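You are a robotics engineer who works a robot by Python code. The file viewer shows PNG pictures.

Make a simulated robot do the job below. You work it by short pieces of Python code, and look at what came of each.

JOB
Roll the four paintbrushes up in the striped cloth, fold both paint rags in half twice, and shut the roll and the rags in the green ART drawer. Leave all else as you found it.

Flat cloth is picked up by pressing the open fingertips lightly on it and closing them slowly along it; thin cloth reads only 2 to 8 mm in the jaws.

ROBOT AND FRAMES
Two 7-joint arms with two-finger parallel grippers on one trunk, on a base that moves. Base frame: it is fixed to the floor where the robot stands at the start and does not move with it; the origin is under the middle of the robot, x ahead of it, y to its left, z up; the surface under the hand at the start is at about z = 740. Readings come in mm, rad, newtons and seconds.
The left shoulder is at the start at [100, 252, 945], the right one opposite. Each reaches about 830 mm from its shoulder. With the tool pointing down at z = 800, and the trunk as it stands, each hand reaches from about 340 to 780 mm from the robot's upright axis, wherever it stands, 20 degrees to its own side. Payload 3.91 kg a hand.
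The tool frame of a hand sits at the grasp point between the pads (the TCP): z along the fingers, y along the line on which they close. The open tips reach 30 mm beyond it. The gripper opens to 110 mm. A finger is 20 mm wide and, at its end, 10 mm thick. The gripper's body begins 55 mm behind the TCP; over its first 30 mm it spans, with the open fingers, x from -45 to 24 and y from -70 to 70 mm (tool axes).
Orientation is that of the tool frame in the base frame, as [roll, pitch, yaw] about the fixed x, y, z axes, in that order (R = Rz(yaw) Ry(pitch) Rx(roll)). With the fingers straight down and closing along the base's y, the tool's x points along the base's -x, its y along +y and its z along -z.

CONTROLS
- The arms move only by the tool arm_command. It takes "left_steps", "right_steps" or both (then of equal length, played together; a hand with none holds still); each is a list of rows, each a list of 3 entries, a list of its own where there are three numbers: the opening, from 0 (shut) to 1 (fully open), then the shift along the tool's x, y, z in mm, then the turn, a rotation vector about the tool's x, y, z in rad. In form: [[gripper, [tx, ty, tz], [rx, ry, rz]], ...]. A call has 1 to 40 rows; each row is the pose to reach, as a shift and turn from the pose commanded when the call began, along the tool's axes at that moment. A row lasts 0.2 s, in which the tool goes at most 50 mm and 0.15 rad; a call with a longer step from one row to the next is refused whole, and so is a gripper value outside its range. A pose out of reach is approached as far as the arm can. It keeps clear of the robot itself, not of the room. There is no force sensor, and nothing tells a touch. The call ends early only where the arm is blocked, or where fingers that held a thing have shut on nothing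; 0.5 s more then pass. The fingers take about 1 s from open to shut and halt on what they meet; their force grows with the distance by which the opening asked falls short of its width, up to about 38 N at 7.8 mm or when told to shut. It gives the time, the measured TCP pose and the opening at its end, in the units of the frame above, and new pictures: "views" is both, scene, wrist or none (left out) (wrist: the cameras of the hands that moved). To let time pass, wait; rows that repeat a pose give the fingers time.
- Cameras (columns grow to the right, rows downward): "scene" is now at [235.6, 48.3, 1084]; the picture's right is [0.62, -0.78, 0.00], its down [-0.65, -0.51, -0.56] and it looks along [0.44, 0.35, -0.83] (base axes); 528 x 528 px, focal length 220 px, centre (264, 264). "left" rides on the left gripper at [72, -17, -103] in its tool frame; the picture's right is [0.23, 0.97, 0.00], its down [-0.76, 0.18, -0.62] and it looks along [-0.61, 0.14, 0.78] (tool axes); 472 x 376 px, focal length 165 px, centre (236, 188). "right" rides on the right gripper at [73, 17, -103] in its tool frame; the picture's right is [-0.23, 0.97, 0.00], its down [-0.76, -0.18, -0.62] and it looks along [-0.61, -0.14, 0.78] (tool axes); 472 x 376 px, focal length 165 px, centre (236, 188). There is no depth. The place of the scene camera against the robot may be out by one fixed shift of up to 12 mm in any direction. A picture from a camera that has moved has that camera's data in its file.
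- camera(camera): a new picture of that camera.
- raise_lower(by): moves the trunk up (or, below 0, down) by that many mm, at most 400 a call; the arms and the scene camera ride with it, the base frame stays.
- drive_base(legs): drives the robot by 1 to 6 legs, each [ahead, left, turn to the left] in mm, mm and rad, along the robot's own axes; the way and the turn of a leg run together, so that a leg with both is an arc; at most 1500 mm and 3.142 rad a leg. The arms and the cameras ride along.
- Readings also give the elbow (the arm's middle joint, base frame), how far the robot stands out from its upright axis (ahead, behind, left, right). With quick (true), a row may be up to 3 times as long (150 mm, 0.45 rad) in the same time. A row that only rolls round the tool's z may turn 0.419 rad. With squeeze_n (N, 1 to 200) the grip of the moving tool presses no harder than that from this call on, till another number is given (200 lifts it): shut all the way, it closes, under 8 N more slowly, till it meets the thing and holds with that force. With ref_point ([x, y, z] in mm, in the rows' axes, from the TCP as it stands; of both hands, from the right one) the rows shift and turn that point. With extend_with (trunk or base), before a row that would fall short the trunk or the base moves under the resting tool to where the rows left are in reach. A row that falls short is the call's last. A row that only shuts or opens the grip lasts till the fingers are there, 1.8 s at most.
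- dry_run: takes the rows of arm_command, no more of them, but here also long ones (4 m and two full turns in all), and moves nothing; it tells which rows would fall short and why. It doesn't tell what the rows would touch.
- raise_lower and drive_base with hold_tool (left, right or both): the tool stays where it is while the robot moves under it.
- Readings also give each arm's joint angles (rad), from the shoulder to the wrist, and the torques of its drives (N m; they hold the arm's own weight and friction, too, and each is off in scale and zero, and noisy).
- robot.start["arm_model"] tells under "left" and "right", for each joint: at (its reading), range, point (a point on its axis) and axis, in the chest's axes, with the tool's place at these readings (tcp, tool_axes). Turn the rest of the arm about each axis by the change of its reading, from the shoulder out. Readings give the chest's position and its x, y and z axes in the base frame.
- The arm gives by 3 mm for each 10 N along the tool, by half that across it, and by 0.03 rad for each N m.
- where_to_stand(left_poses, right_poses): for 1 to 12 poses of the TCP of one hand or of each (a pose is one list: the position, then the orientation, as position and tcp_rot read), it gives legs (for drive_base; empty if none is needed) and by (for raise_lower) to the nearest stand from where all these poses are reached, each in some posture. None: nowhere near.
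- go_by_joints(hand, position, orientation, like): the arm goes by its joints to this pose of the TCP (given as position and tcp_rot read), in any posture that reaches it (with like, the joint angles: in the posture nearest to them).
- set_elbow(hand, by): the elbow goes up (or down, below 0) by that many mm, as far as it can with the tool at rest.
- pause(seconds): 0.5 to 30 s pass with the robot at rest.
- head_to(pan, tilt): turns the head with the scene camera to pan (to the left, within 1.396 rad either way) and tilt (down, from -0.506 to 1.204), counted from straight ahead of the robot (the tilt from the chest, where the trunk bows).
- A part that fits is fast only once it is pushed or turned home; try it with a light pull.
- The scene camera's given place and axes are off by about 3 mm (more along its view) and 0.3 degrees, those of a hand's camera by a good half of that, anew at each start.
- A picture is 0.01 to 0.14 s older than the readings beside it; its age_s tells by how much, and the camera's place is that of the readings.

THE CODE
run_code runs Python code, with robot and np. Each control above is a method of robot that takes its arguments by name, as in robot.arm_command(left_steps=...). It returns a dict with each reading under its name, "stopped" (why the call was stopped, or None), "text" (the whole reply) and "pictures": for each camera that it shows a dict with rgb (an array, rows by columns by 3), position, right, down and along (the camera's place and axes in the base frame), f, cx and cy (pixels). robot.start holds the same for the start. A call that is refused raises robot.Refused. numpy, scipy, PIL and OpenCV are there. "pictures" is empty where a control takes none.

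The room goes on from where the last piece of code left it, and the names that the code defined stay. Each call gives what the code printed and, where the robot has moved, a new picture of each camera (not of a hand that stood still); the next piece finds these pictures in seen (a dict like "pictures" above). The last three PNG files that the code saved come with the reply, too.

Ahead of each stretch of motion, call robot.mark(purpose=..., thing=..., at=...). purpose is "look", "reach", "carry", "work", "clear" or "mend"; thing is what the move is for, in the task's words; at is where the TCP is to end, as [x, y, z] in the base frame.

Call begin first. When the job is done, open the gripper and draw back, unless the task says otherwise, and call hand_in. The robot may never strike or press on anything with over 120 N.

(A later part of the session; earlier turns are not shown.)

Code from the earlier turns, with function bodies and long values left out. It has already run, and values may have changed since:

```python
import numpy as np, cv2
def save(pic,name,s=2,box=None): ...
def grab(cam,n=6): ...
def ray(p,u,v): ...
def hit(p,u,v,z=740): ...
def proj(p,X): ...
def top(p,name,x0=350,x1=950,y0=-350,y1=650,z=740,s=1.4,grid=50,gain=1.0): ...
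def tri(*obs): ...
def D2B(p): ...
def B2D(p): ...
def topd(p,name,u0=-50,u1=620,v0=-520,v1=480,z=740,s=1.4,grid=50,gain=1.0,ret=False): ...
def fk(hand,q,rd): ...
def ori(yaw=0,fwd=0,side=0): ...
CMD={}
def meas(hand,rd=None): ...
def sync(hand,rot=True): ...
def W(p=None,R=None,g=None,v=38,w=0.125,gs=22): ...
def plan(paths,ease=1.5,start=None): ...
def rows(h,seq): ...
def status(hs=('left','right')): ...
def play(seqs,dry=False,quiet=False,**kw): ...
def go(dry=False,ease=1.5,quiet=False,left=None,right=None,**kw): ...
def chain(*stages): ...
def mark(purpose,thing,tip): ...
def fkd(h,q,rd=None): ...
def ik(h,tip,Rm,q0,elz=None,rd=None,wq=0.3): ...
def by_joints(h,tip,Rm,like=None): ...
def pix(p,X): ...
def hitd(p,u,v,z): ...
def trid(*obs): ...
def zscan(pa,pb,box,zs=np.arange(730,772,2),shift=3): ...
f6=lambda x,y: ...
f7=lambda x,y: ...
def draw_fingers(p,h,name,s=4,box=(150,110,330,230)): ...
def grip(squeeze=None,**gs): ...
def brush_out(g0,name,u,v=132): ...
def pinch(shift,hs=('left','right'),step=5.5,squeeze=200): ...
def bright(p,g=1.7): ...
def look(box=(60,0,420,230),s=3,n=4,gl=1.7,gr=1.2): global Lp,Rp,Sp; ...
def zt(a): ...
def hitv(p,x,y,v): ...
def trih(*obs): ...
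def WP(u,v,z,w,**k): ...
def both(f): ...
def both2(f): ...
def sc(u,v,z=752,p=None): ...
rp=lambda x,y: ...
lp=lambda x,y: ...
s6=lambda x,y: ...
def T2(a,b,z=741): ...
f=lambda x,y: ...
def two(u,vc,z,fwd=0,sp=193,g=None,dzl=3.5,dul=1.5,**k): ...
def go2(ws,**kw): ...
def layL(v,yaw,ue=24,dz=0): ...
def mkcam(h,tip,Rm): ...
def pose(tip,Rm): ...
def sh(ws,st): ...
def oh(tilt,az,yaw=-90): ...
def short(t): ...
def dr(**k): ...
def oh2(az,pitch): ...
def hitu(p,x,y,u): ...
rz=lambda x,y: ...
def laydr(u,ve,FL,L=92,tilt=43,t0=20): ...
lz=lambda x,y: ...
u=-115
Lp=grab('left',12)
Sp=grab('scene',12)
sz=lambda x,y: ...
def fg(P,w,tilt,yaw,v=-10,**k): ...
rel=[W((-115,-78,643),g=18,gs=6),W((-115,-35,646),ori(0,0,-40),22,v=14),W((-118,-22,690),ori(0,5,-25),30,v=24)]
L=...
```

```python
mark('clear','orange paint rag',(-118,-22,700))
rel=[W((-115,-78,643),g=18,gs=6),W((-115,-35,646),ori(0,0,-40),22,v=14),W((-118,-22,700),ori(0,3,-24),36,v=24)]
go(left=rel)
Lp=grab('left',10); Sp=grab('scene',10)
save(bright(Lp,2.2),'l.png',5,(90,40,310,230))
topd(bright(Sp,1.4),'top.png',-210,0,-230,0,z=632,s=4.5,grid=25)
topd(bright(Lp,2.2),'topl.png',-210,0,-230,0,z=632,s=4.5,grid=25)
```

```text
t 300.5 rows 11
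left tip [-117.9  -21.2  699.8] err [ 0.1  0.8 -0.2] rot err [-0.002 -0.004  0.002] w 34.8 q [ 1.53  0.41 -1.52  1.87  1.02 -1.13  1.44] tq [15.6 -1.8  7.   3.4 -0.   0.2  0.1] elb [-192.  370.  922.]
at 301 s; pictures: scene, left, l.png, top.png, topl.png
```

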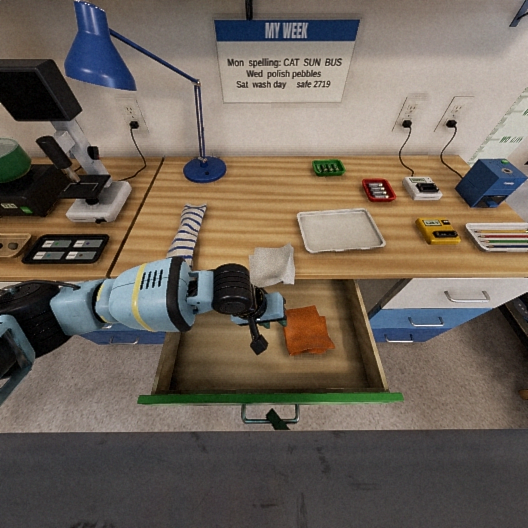

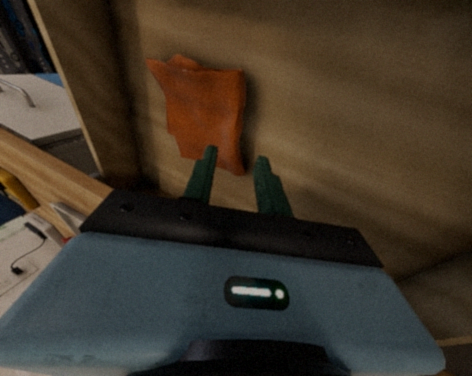

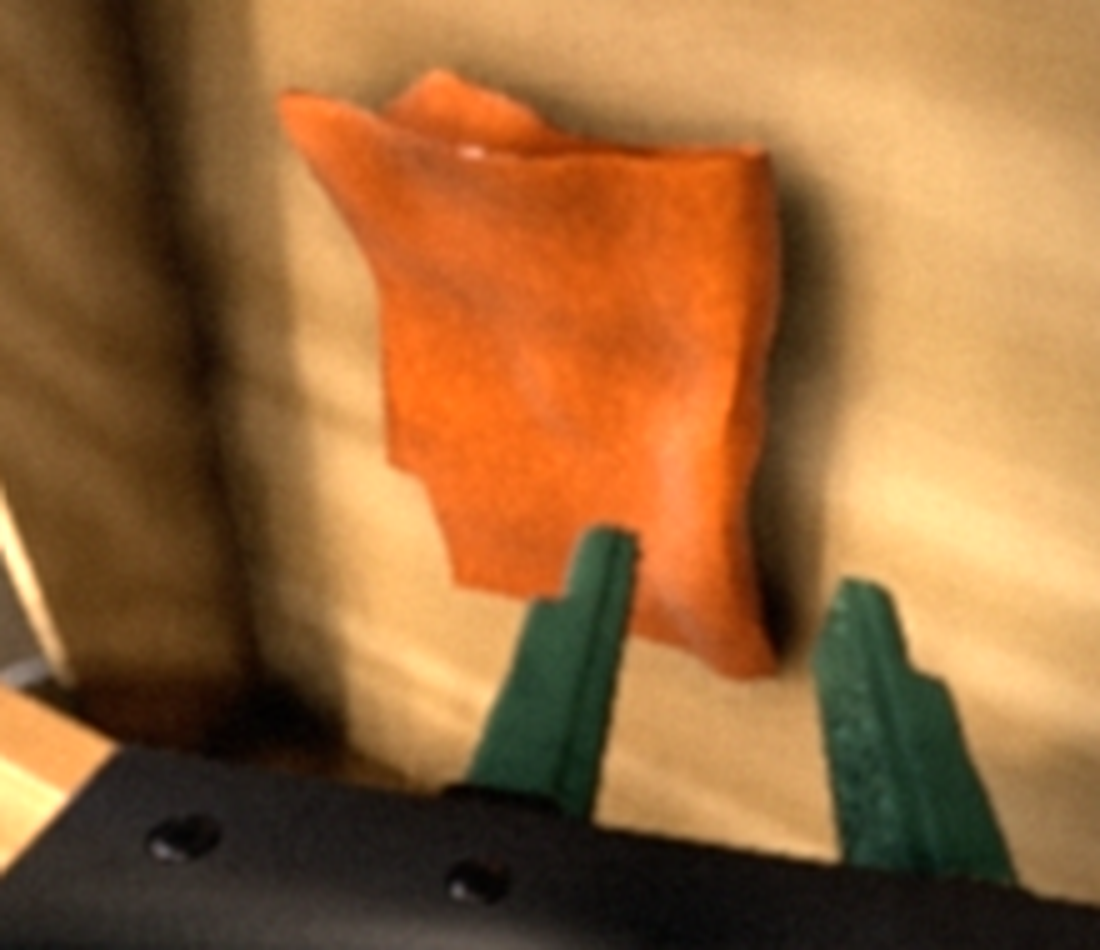

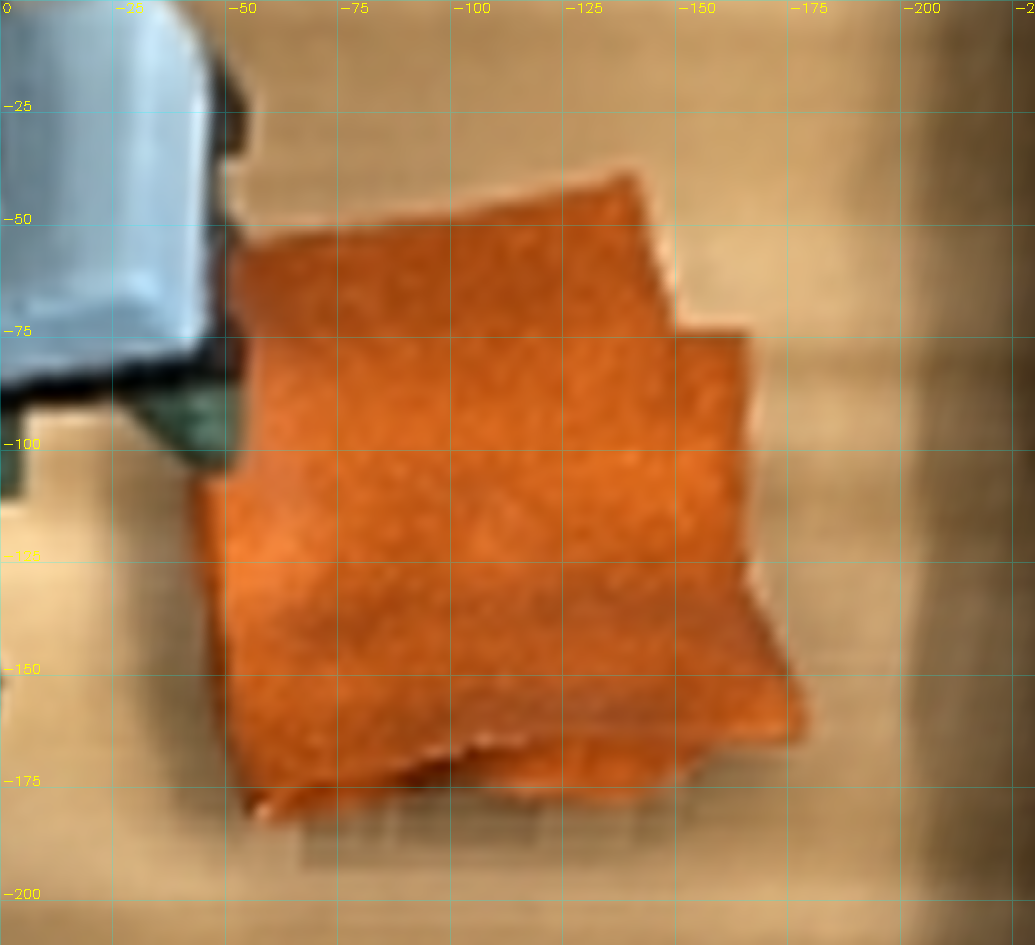

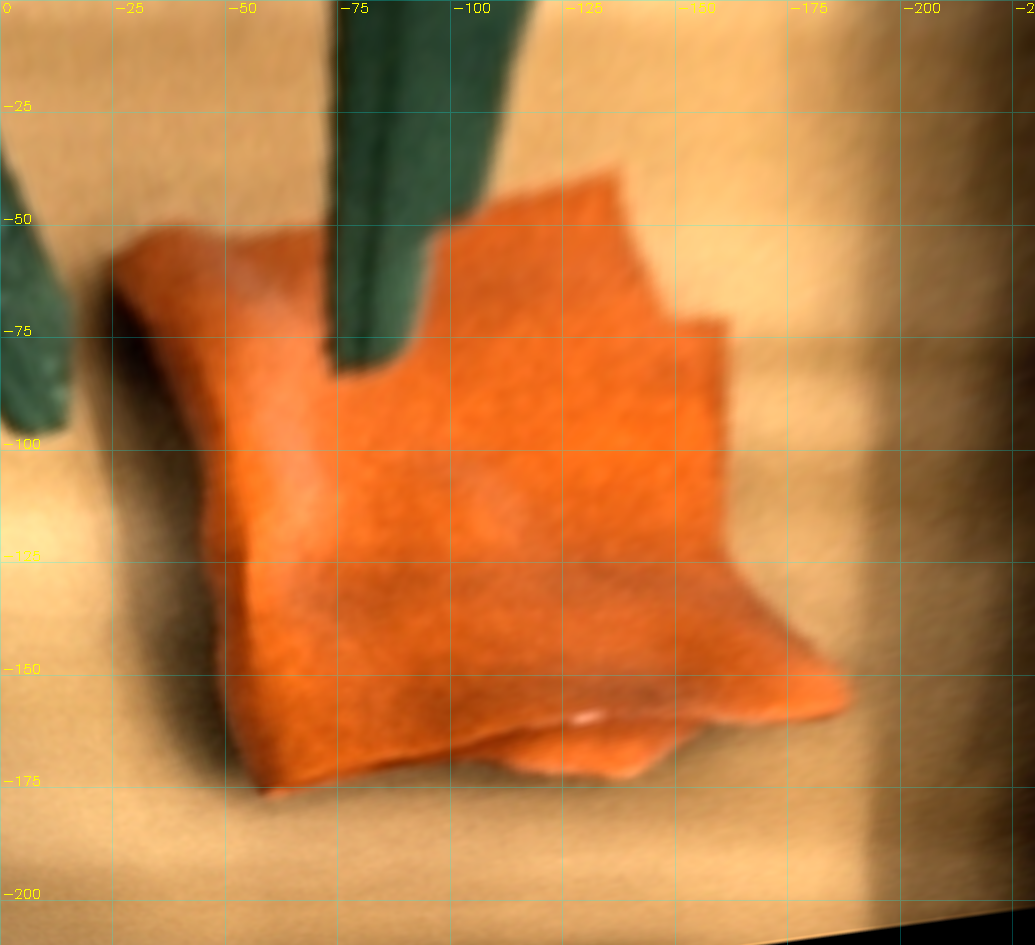

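```python
TL=60
mark('reach','grey paint rag',(0,-10,745))
L=[W((-105,-12,745),ori(48,33,-8),52),fg((-66,728),62,TL,90)]
print(dr(left=L))
go(left=L)
look(box=(0,0,472,376),s=2.3,gl=1.8,gr=1.4)
save(Sp,'r.png',6,(190,220,360,380))
```

```text
(16, 'every row is in reach')
t 304.0 rows 16
left tip [-50.7  -9.8 754.9] err [-0.2  0.2  0.1] rot err [-0.002 -0.    -0.002] w 61.8 q [ 1.    0.15 -1.28  1.92 -0.51 -1.59  2.8 ] tq [10.2 -5.5  4.3  5.3 -0.8  0.3  0. ] elb [-302.  286.  796.]
at 304 s; pictures: scene, left, l.png, r.png
```

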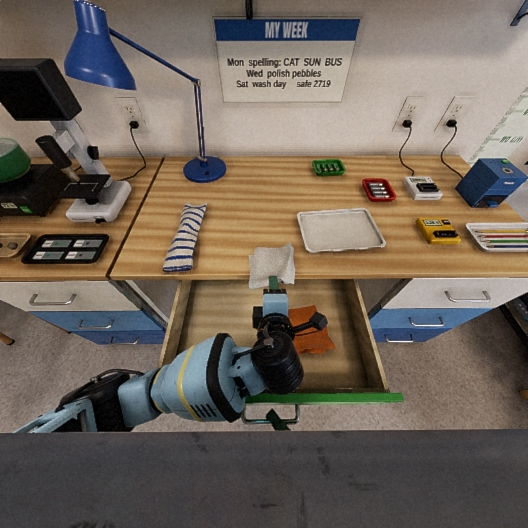

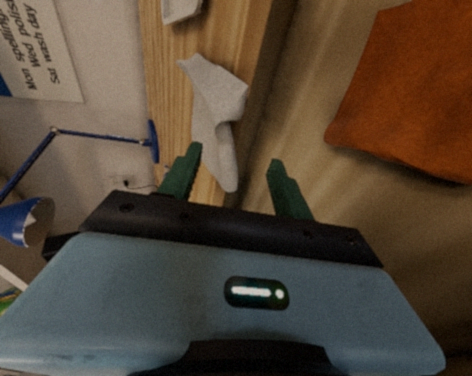

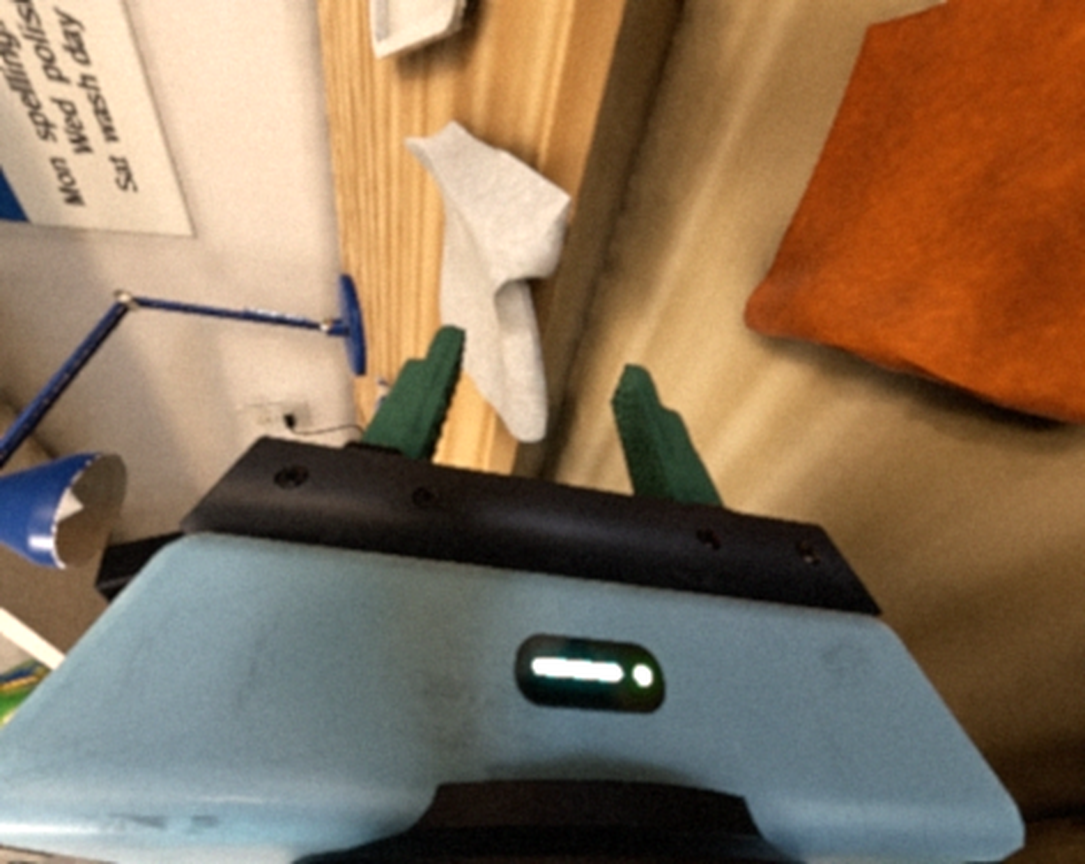

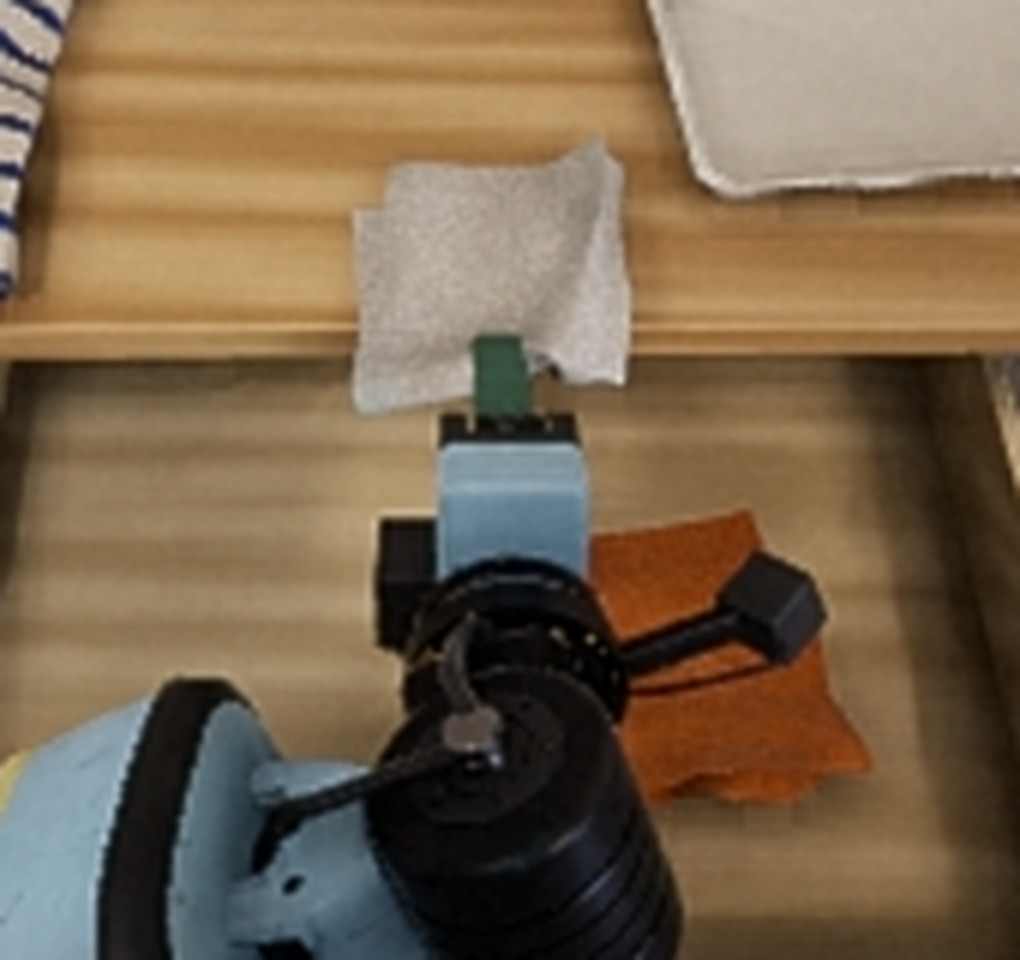

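```python
sz=lambda x,y:(Sp,190+x/6,220+y/6)
print('notch',trid(sz(540,362),lz(510,282)),'L corner',trid(sz(360,410),lz(535,438)),'R corner',trid(sz(625,383),lz(570,198)))
for px in [(530,290),(537,320),(541,350),(545,385)]: print(px,hitv(*lz(*px),-10))
print('edge top',[hitd(*lz(*p),743) for p in [(577,0),(535,160)]],'edge low',[hitd(*lz(*p),718) for p in [(630,0),(588,170),(520,465)]])
print('orange far spine',trid(sz(590,537),lz(760,290)))
print(hitd(*lz(747,318),632),hitd(*lz(868,26),632))
```

```text
notch (array([-26.9, -32.2, 759.9]), [3.8, 3.8]) L corner (array([-33.7,  47.4, 731.5]), [3.3, 3.3]) R corner (array([-32.7, -66.9, 748. ]), [0.5, 0.5])
(530, 290) [ 33.8 -10.  714.3]
(537, 320) [ -5.2 -10.  731.4]
(541, 350) [-34.1 -10.  745.6]
(545, 385) [-59.5 -10.  758.4]
edge top [array([  -3.5, -116.7,  743. ]), array([  4.7, -73.1, 743. ])] edge low [array([   3.2, -124.4,  718. ]), array([  2.5, -74.3, 718. ]), array([ -5.2,  95.6, 718. ])]
orange far spine (array([-74. , -54.8, 679.8]), [0.1, 0.1])
[-49.9 -31.9 632. ] [ -32.2 -141.4  632. ]
at 304 s; pictures: none, as the robot has not moved
```

```python
TL=52
L=[fg((-34,715),66,TL,90,v=-10),fg((-7,718),66,TL,90),fg((-5,737),48,TL,90),fg((-4,742),20,TL,90),fg((-3.5,743.5),0,TL,90)]
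for w in L: w['v']=12; w['gs']=12
print(dr(left=L))
go(left=L,squeeze_n=200)
grip(left=0)
look(box=(100,30,360,230),s=4,gl=1.8,gr=1.4)
save(Sp,'r.png',6,(190,220,360,380))
```

```text
(13, 'every row is in reach')
t 307.3 rows 13
left tip [ -2.6 -10.4 748.1] err [ 0.9 -0.4  4.6] rot err [ 0.002 -0.017  0.   ] w 3.6 q [ 1.    0.08 -1.09  1.8  -0.37 -1.51  2.64] tq [ 6.6 -3.4  1.8  2.9  0.9 -0.7  0.2] elb [-297.  263.  799.]
t 307.6 rows 1
left tip [ -2.7 -10.5 748. ] err [ 0.8 -0.5  4.5] rot err [ 0.    -0.017  0.   ] w 3.6 q [ 1.    0.08 -1.09  1.8  -0.37 -1.51  2.64] tq [ 6.3 -4.5  1.8  2.5  1.  -0.6  0.1] elb [-297.  263.  799.]
at 308 s; pictures: scene, left, l.png, r.png
```

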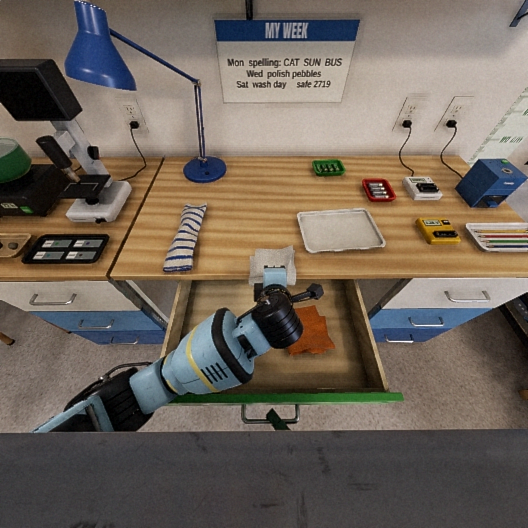

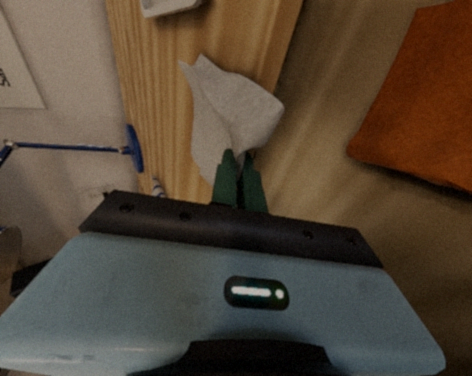

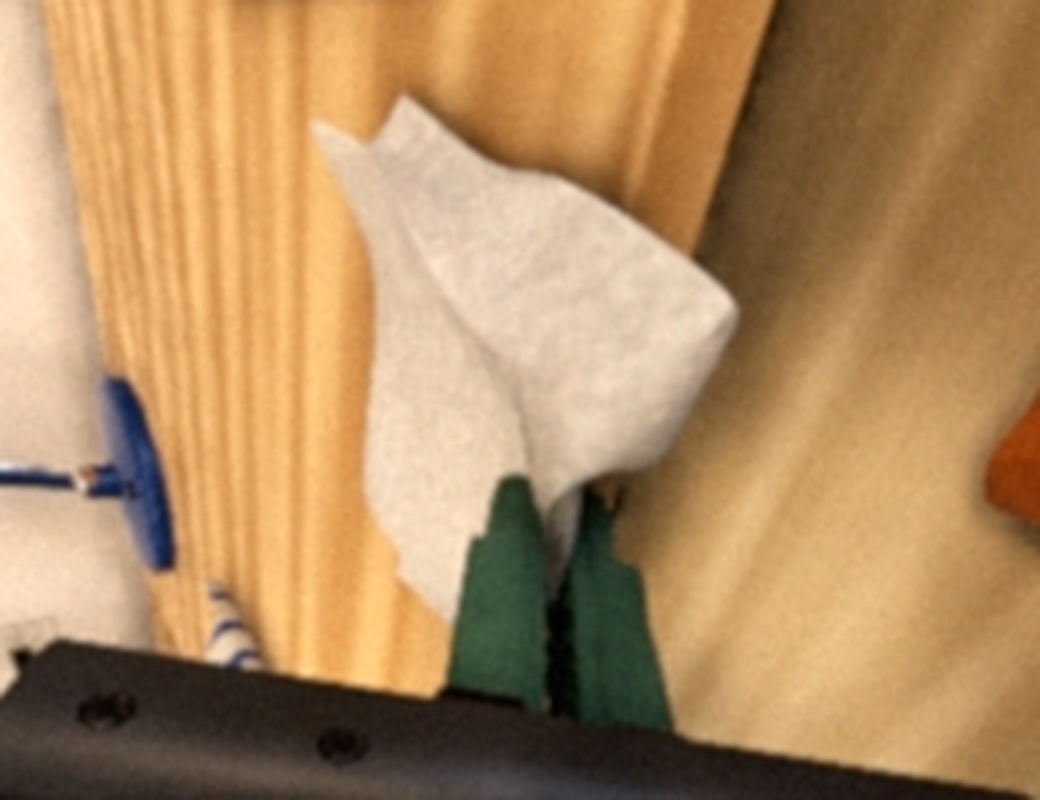

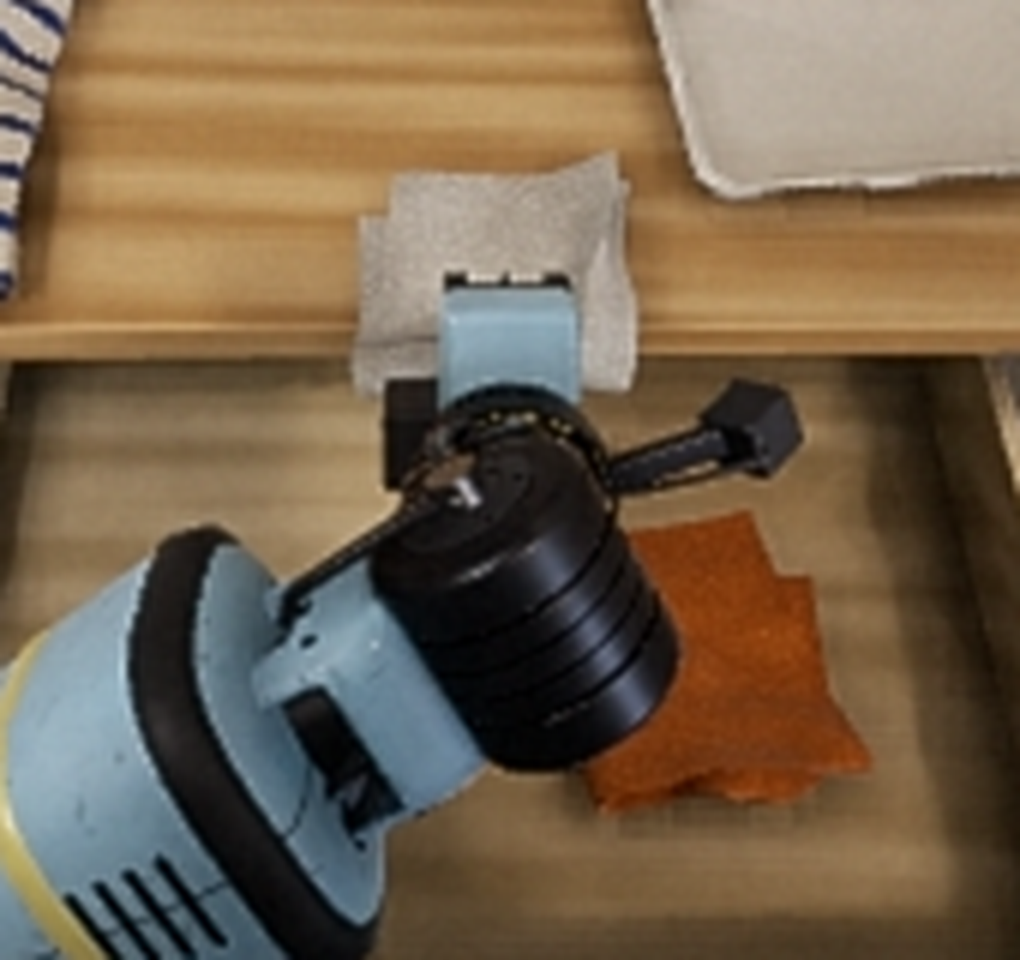

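```python
mark('carry','grey paint rag',(-88,95,640))
L=[W((2,-10,790),ori(90,36),v=18),W((-6,-10,850),ori(80,14),v=22),W((-65,-8,852),ori(40,3),v=26),W((-88,-6,800),ori(8,0,-5),v=24),W((-88,-8,752),ori(0,0,-8),v=18)]
print(dr(left=L))
go(left=L)
look(box=(100,30,360,230),s=4,gl=1.8,gr=1.4)
save(Sp,'r.png',6,(190,220,360,380))
```

```text
(21, 'every row is in reach')
t 312.5 rows 21
left tip [-88.1  -7.8 751.4] err [-0.1  0.2 -0.6] rot err [ 0.002 -0.005 -0.002] w 3.4 q [ 1.7   0.27 -1.48  1.74  1.2  -1.48  1.44] tq [18.  -2.1  7.9  1.6  0.1 -0.  -0. ] elb [-156.  323.  966.]
at 313 s; pictures: scene, left, l.png, r.png
```

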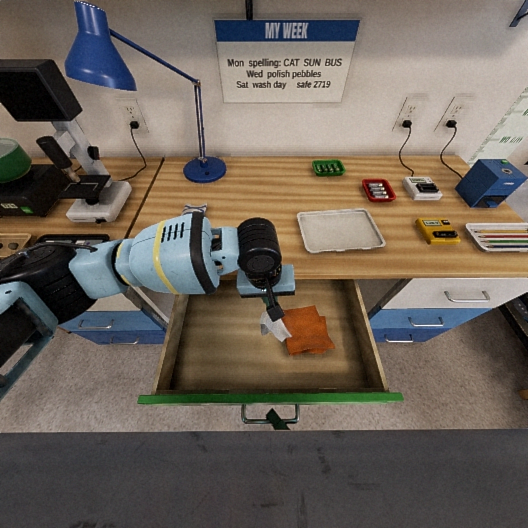

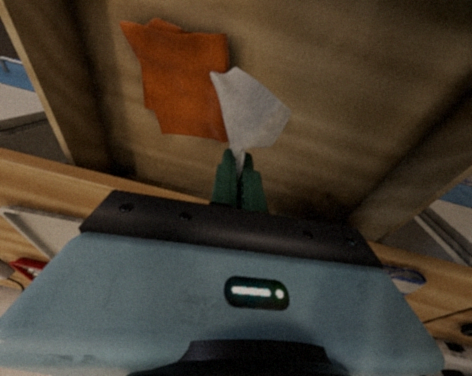

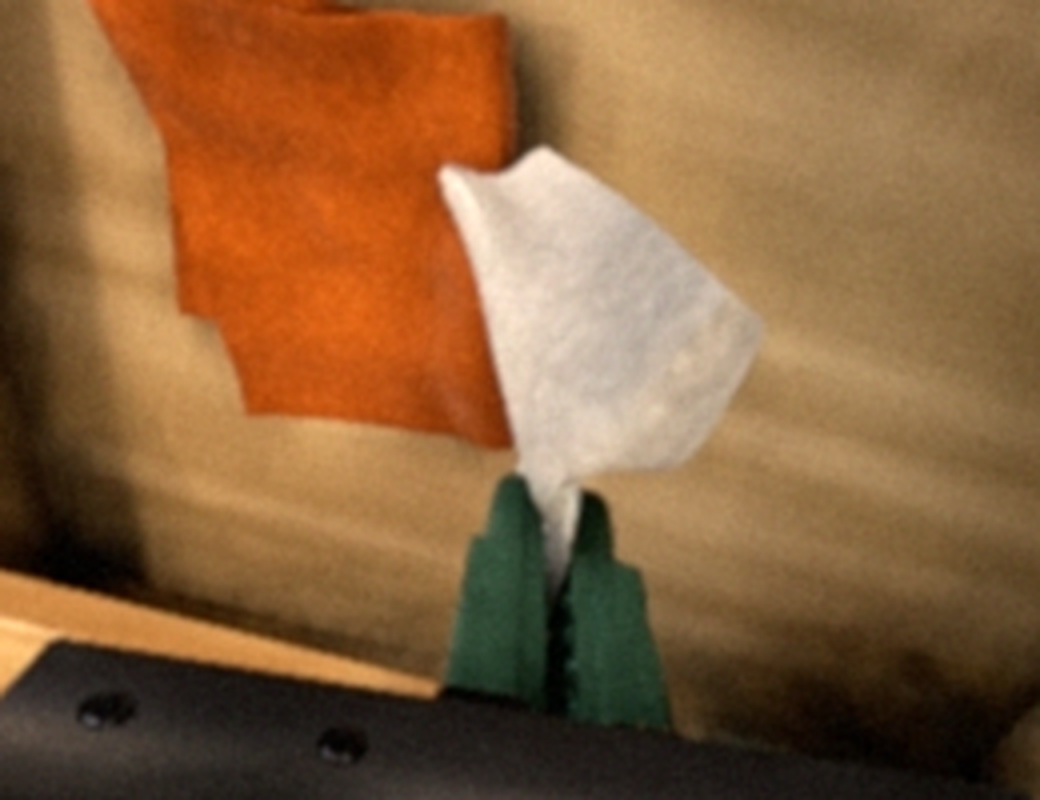

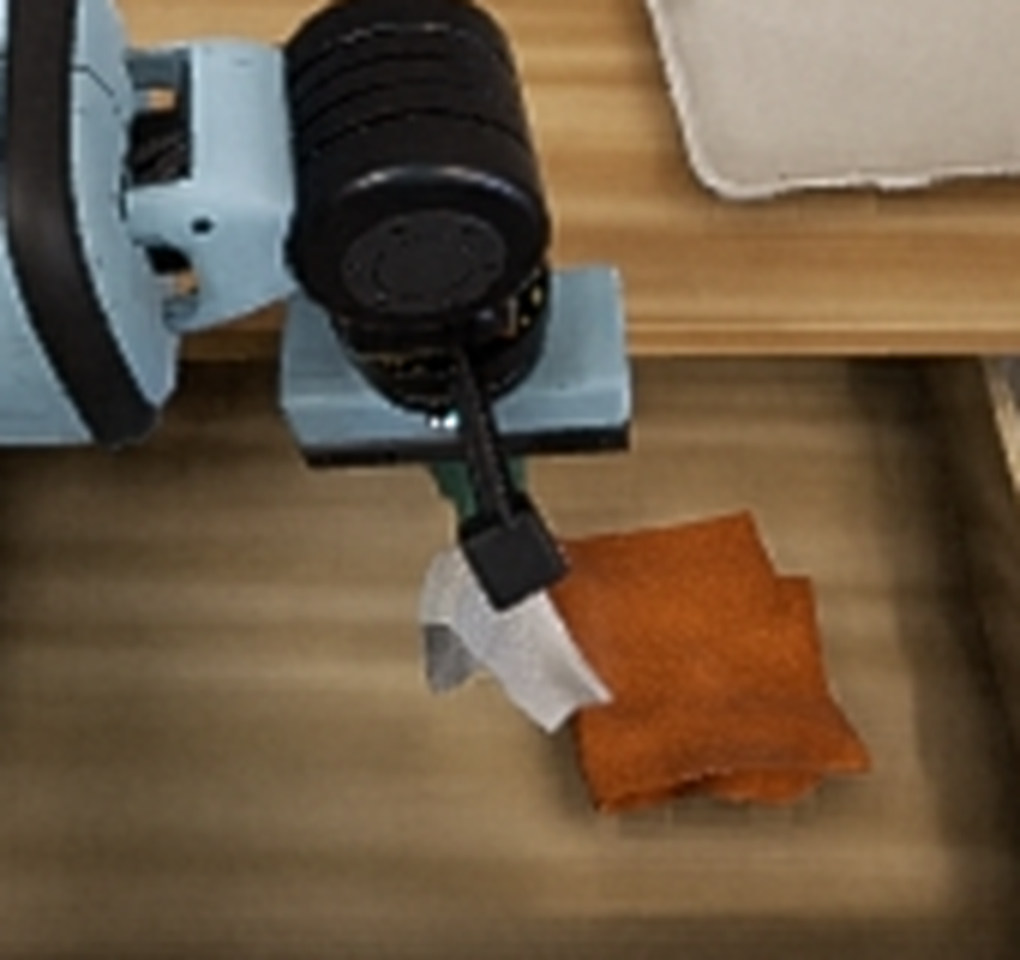

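```python
u=-88
L=[W((u,0,724),ori(0,0,-11),v=14),W((u,21,706),ori(0,0,-16),v=12),W((u,49,687),ori(0,0,-23),v=14),W((u,76,663),ori(0,0,-30),v=14),W((u,99,640),ori(0,0,-35),v=12)]
print(dr(left=L))
go(left=L)
look(box=(100,30,360,230),s=4,gl=1.8,gr=1.4)
save(bright(Sp,1.3),'r.png',6,(160,260,345,400))
```

```text
(15, 'every row is in reach')
t 316.5 rows 15
left tip [-88.1 100.2 639.1] err [-0.1  1.2 -0.9] rot err [ 0.    -0.002  0.003] w 3.4 q [ 1.31  0.73 -1.36  1.73  1.36 -0.85  0.82] tq [14.1  2.4  7.4  3.2  0.3  0.4  0.1] elb [-266.  463.  907.]
at 318 s; pictures: scene, left, l.png, r.png
```

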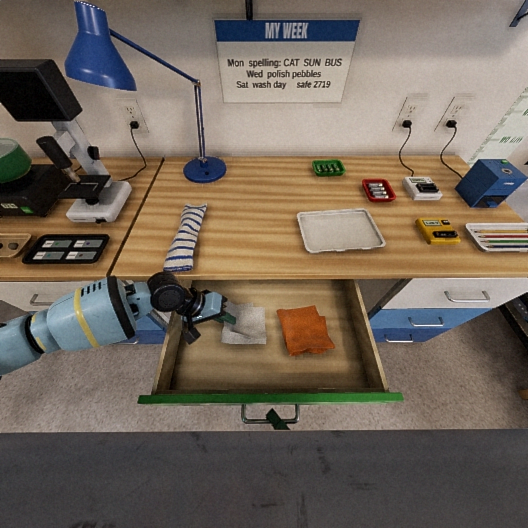

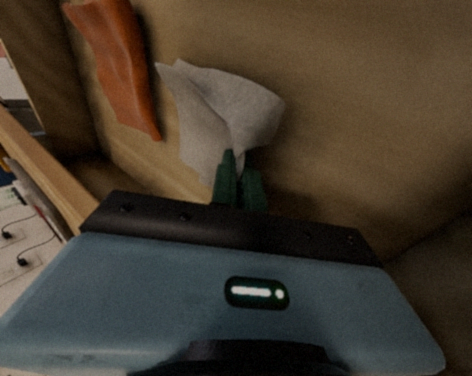

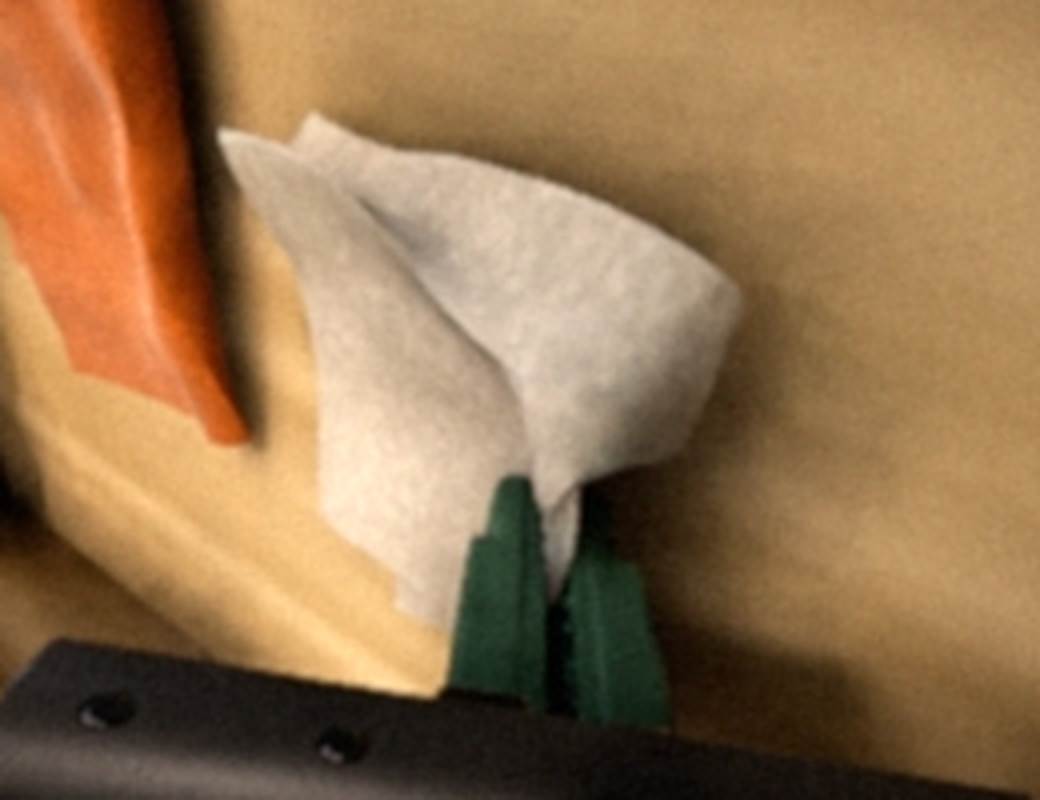

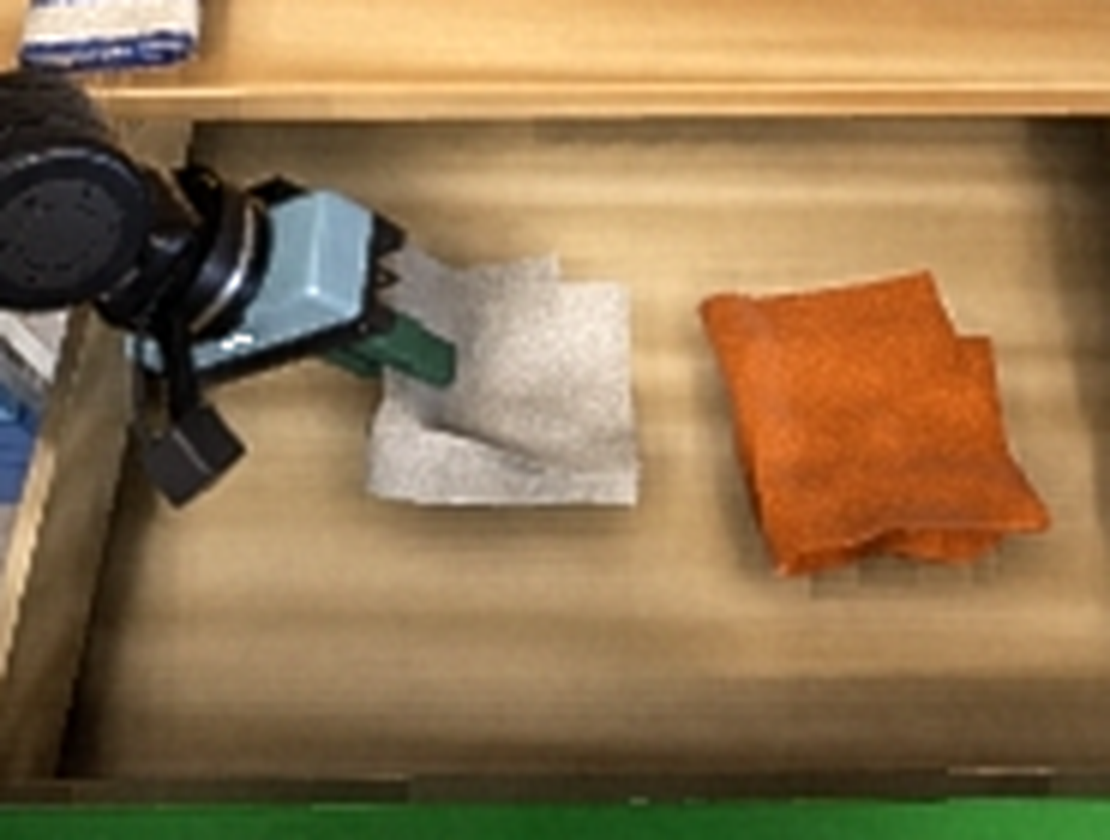

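```python
mark('clear','grey paint rag',(-85,140,720))
L=[W((u,103,642),g=20,gs=6),W((u,129,660),ori(0,0,-32),24,v=12),W((u+2,140,715),ori(0,0,-18),34,v=22)]
L2=[W((-45,185,812),ori(0,0,-4),60,v=34),W((90,238,820),ori(0),84,v=36),W((152,247,795),ori(0),88,v=22)]
print(dr(left=L+L2))
seq=plan({'left':L+L2})['left']
k_=next(i for i,s in enumerate(seq) if s[0][2]>715)
mark('clear','grey paint rag',(-85,140,720))
play({'left':seq})
look(box=(60,0,420,260),s=3,gl=1.6,gr=1.4)
topd(bright(Sp,1.3),'r.png',-280,20,-260,260,z=632,s=2.2,grid=50)
topd(Lp,'topl.png',-10,320,170,330,z=755,s=3,grid=25,gain=1.5)
```

```text
(21, 'every row is in reach')
t 322.6 rows 21
left tip [152.1 246.6 794.5] err [ 0.1 -0.4 -0.5] rot err [-0.004 -0.004  0.002] w 86.7 q [ 1.9   0.33 -1.37  0.76  1.35 -1.52  0.42] tq [23.   0.5  5.2  1.1 -0.  -0.1  0.1] elb [-140.  345. 1034.]
at 323 s; pictures: scene, left, l.png, r.png, topl.png
```

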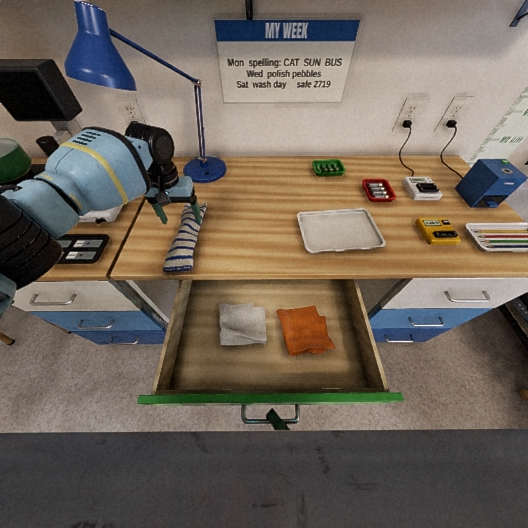

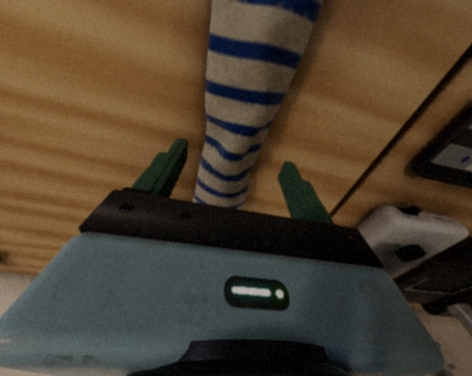

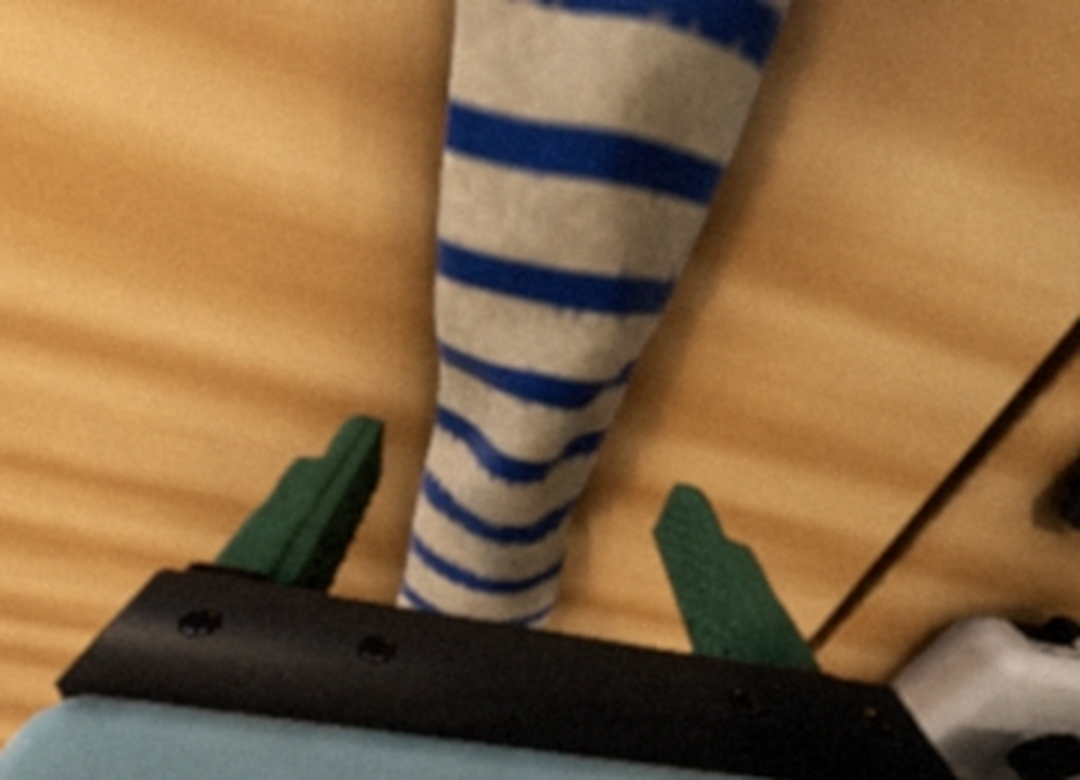

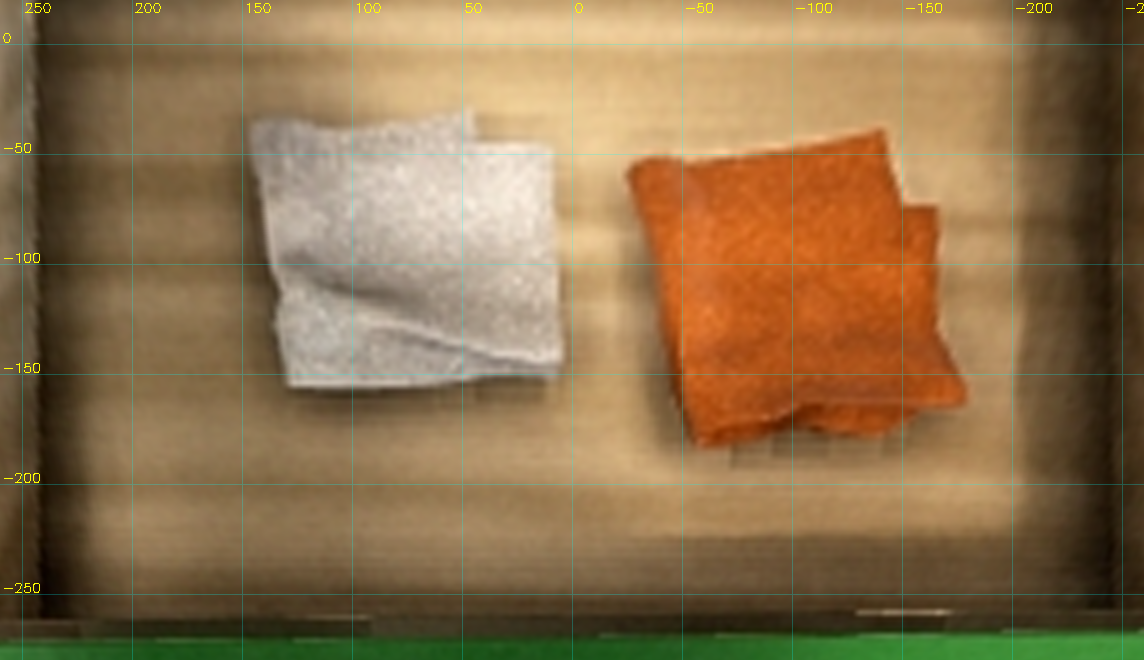

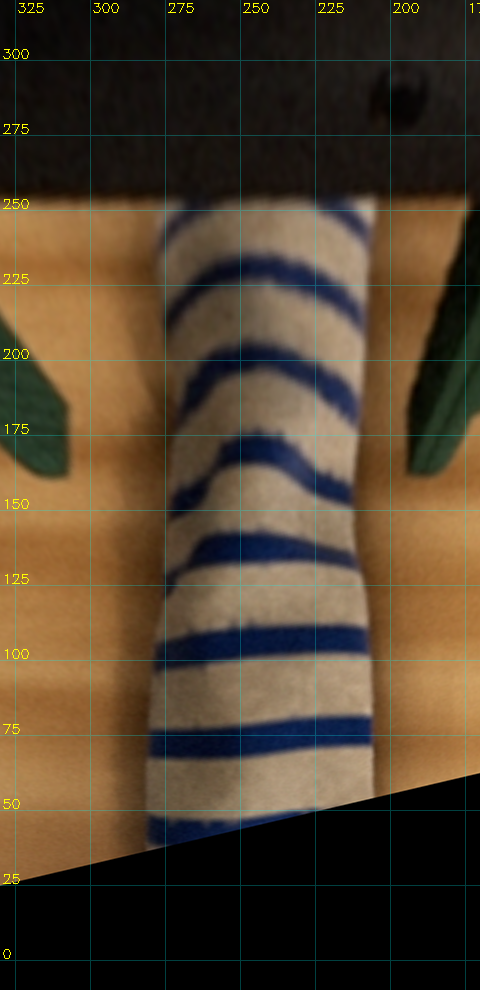

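```python
mark('reach','roll of paintbrushes',(153,242.5,741))
go(left=[W((153,242.5,762),g=82,v=18),W((153,242.5,740.3),v=9)])
```

```text
t 324.0 rows 6
left tip [152.8 242.4 741.6] err [-0.2 -0.1  1.3] rot err [-0.002 -0.004  0.002] w 83.5 q [ 1.83  0.27 -1.37  0.65  1.31 -1.44  0.37] tq [21.5 -0.7  4.7  0.6 -0.   0.1  0. ] elb [-142.  325. 1009.]
at 324 s; pictures: scene, left
```

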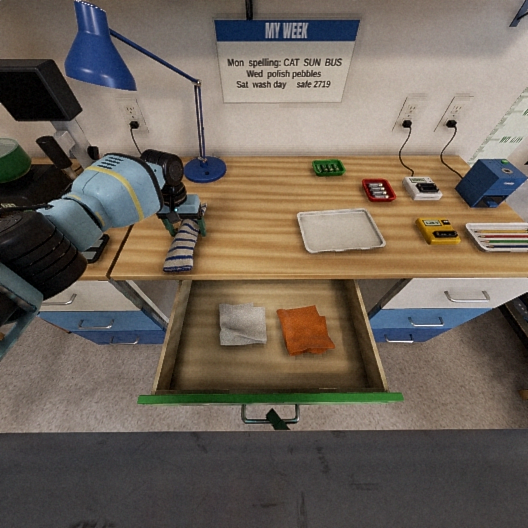

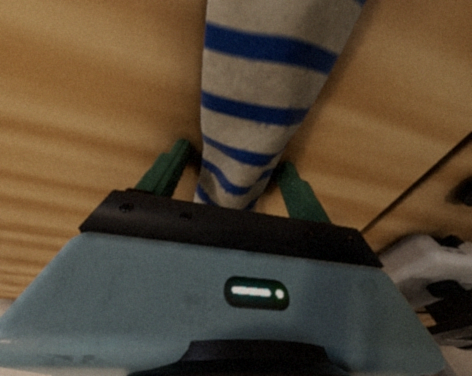

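```python
mark('reach','roll of paintbrushes',(153,242.5,741))
p,Rm,_=CMD['left']
play({'left':[(p,Rm,g) for g in (66,50,34,18,0)]},squeeze_n=25)
look(box=(100,0,380,230),s=3.6,gl=1.6,gr=1.4)
save(Sp,'r.png',8,(135,170,235,290))
```

```text
t 327.5 rows 5
left tip [153.7 242.6 742.4] err [0.7 0.1 2.1] rot err [-0.002 -0.005 -0.004] w 28.1 q [ 1.83  0.26 -1.37  0.64  1.31 -1.44  0.36] tq [20.4 -0.1  4.   0.5  0.1 -0.2  0. ] elb [-141.  324. 1010.]
at 328 s; pictures: scene, left, l.png, r.png
```

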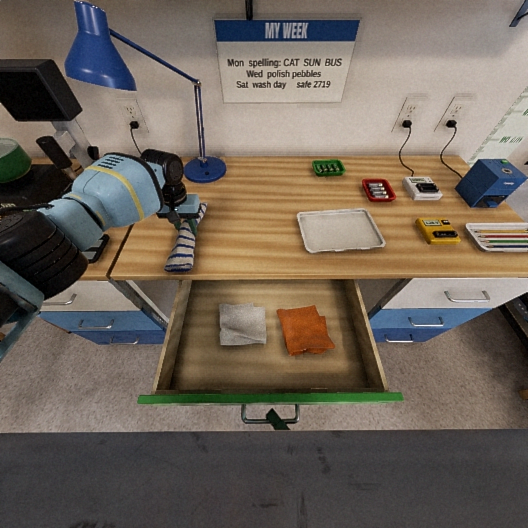

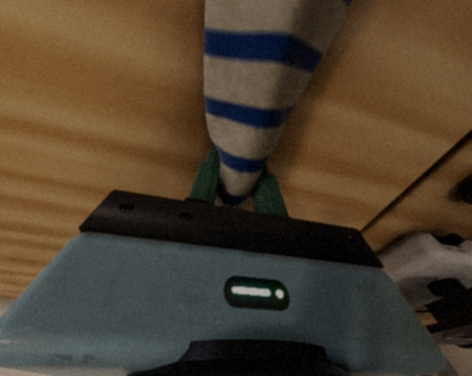

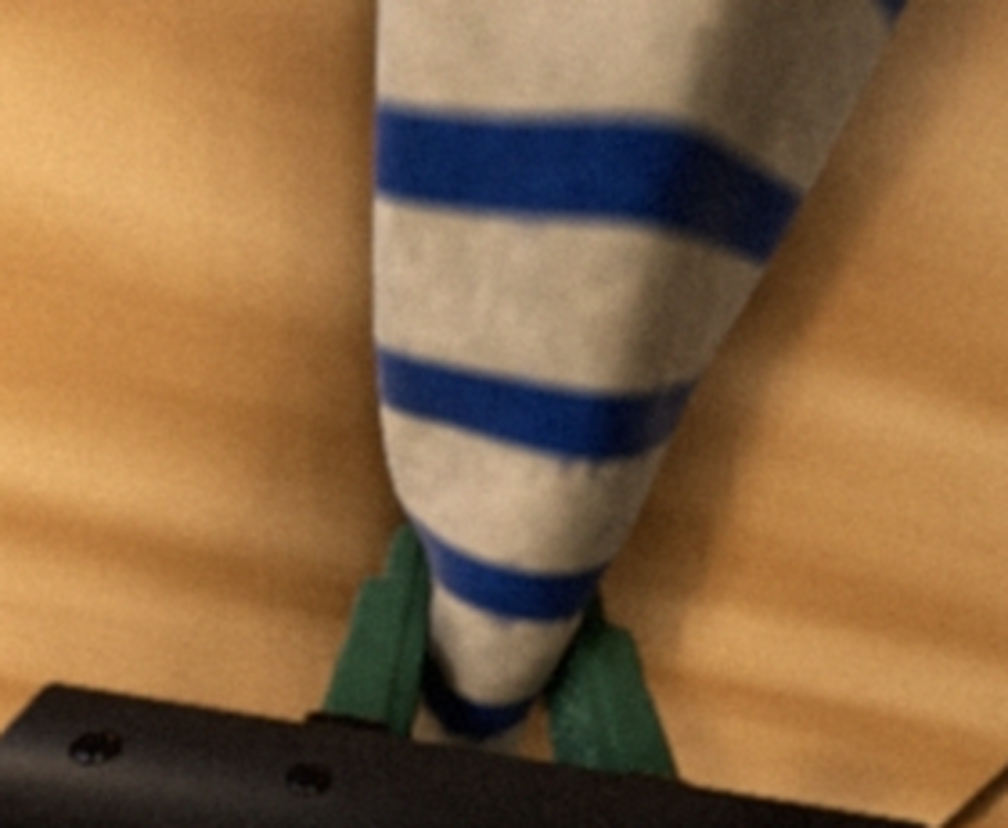

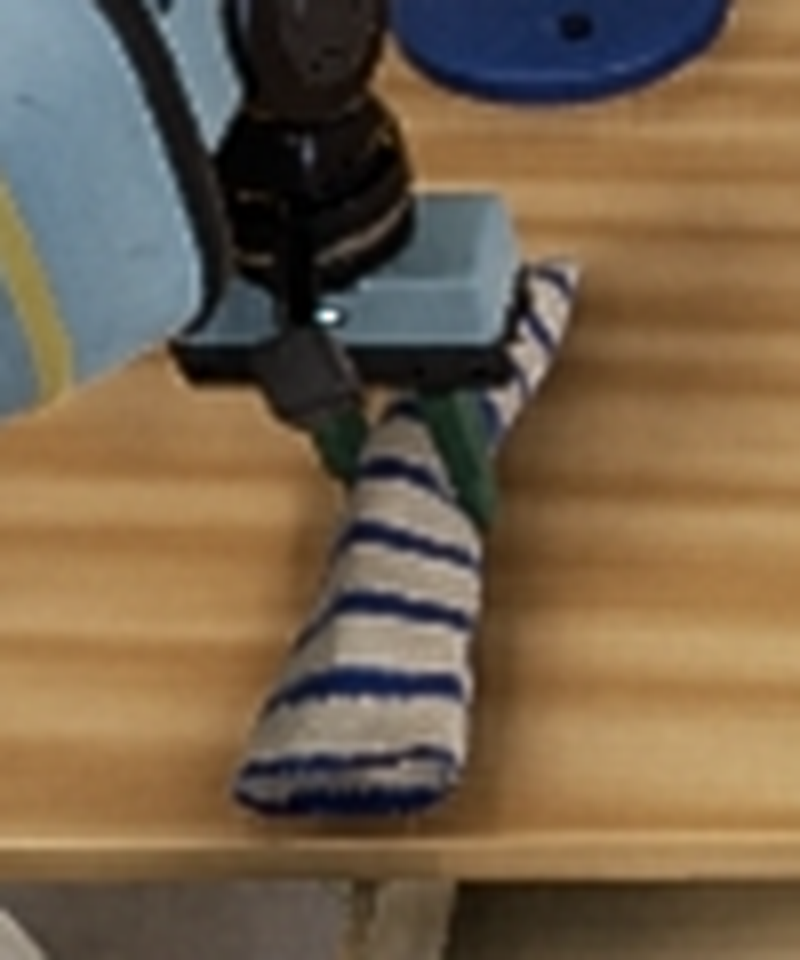

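```python
mark('carry','roll of paintbrushes',(-205,95,648))
go(left=[W((152,242.5,760),v=7),W((140,241,832),v=16)])
look(box=(100,0,380,230),s=3.6,gl=1.6,gr=1.4)
save(Sp,'r.png',8,(125,150,235,290))
```

```text
t 329.8 rows 9
left tip [139.9 241.  832.3] err [-0.1  0.   0.3] rot err [-0.002 -0.001 -0.005] w 27.9 q [ 1.95  0.39 -1.36  0.91  1.37 -1.6   0.5 ] tq [23.4  0.5  6.2  1.   0.  -0.1  0.1] elb [-144.  364. 1049.]
at 330 s; pictures: scene, left, l.png, r.png
```

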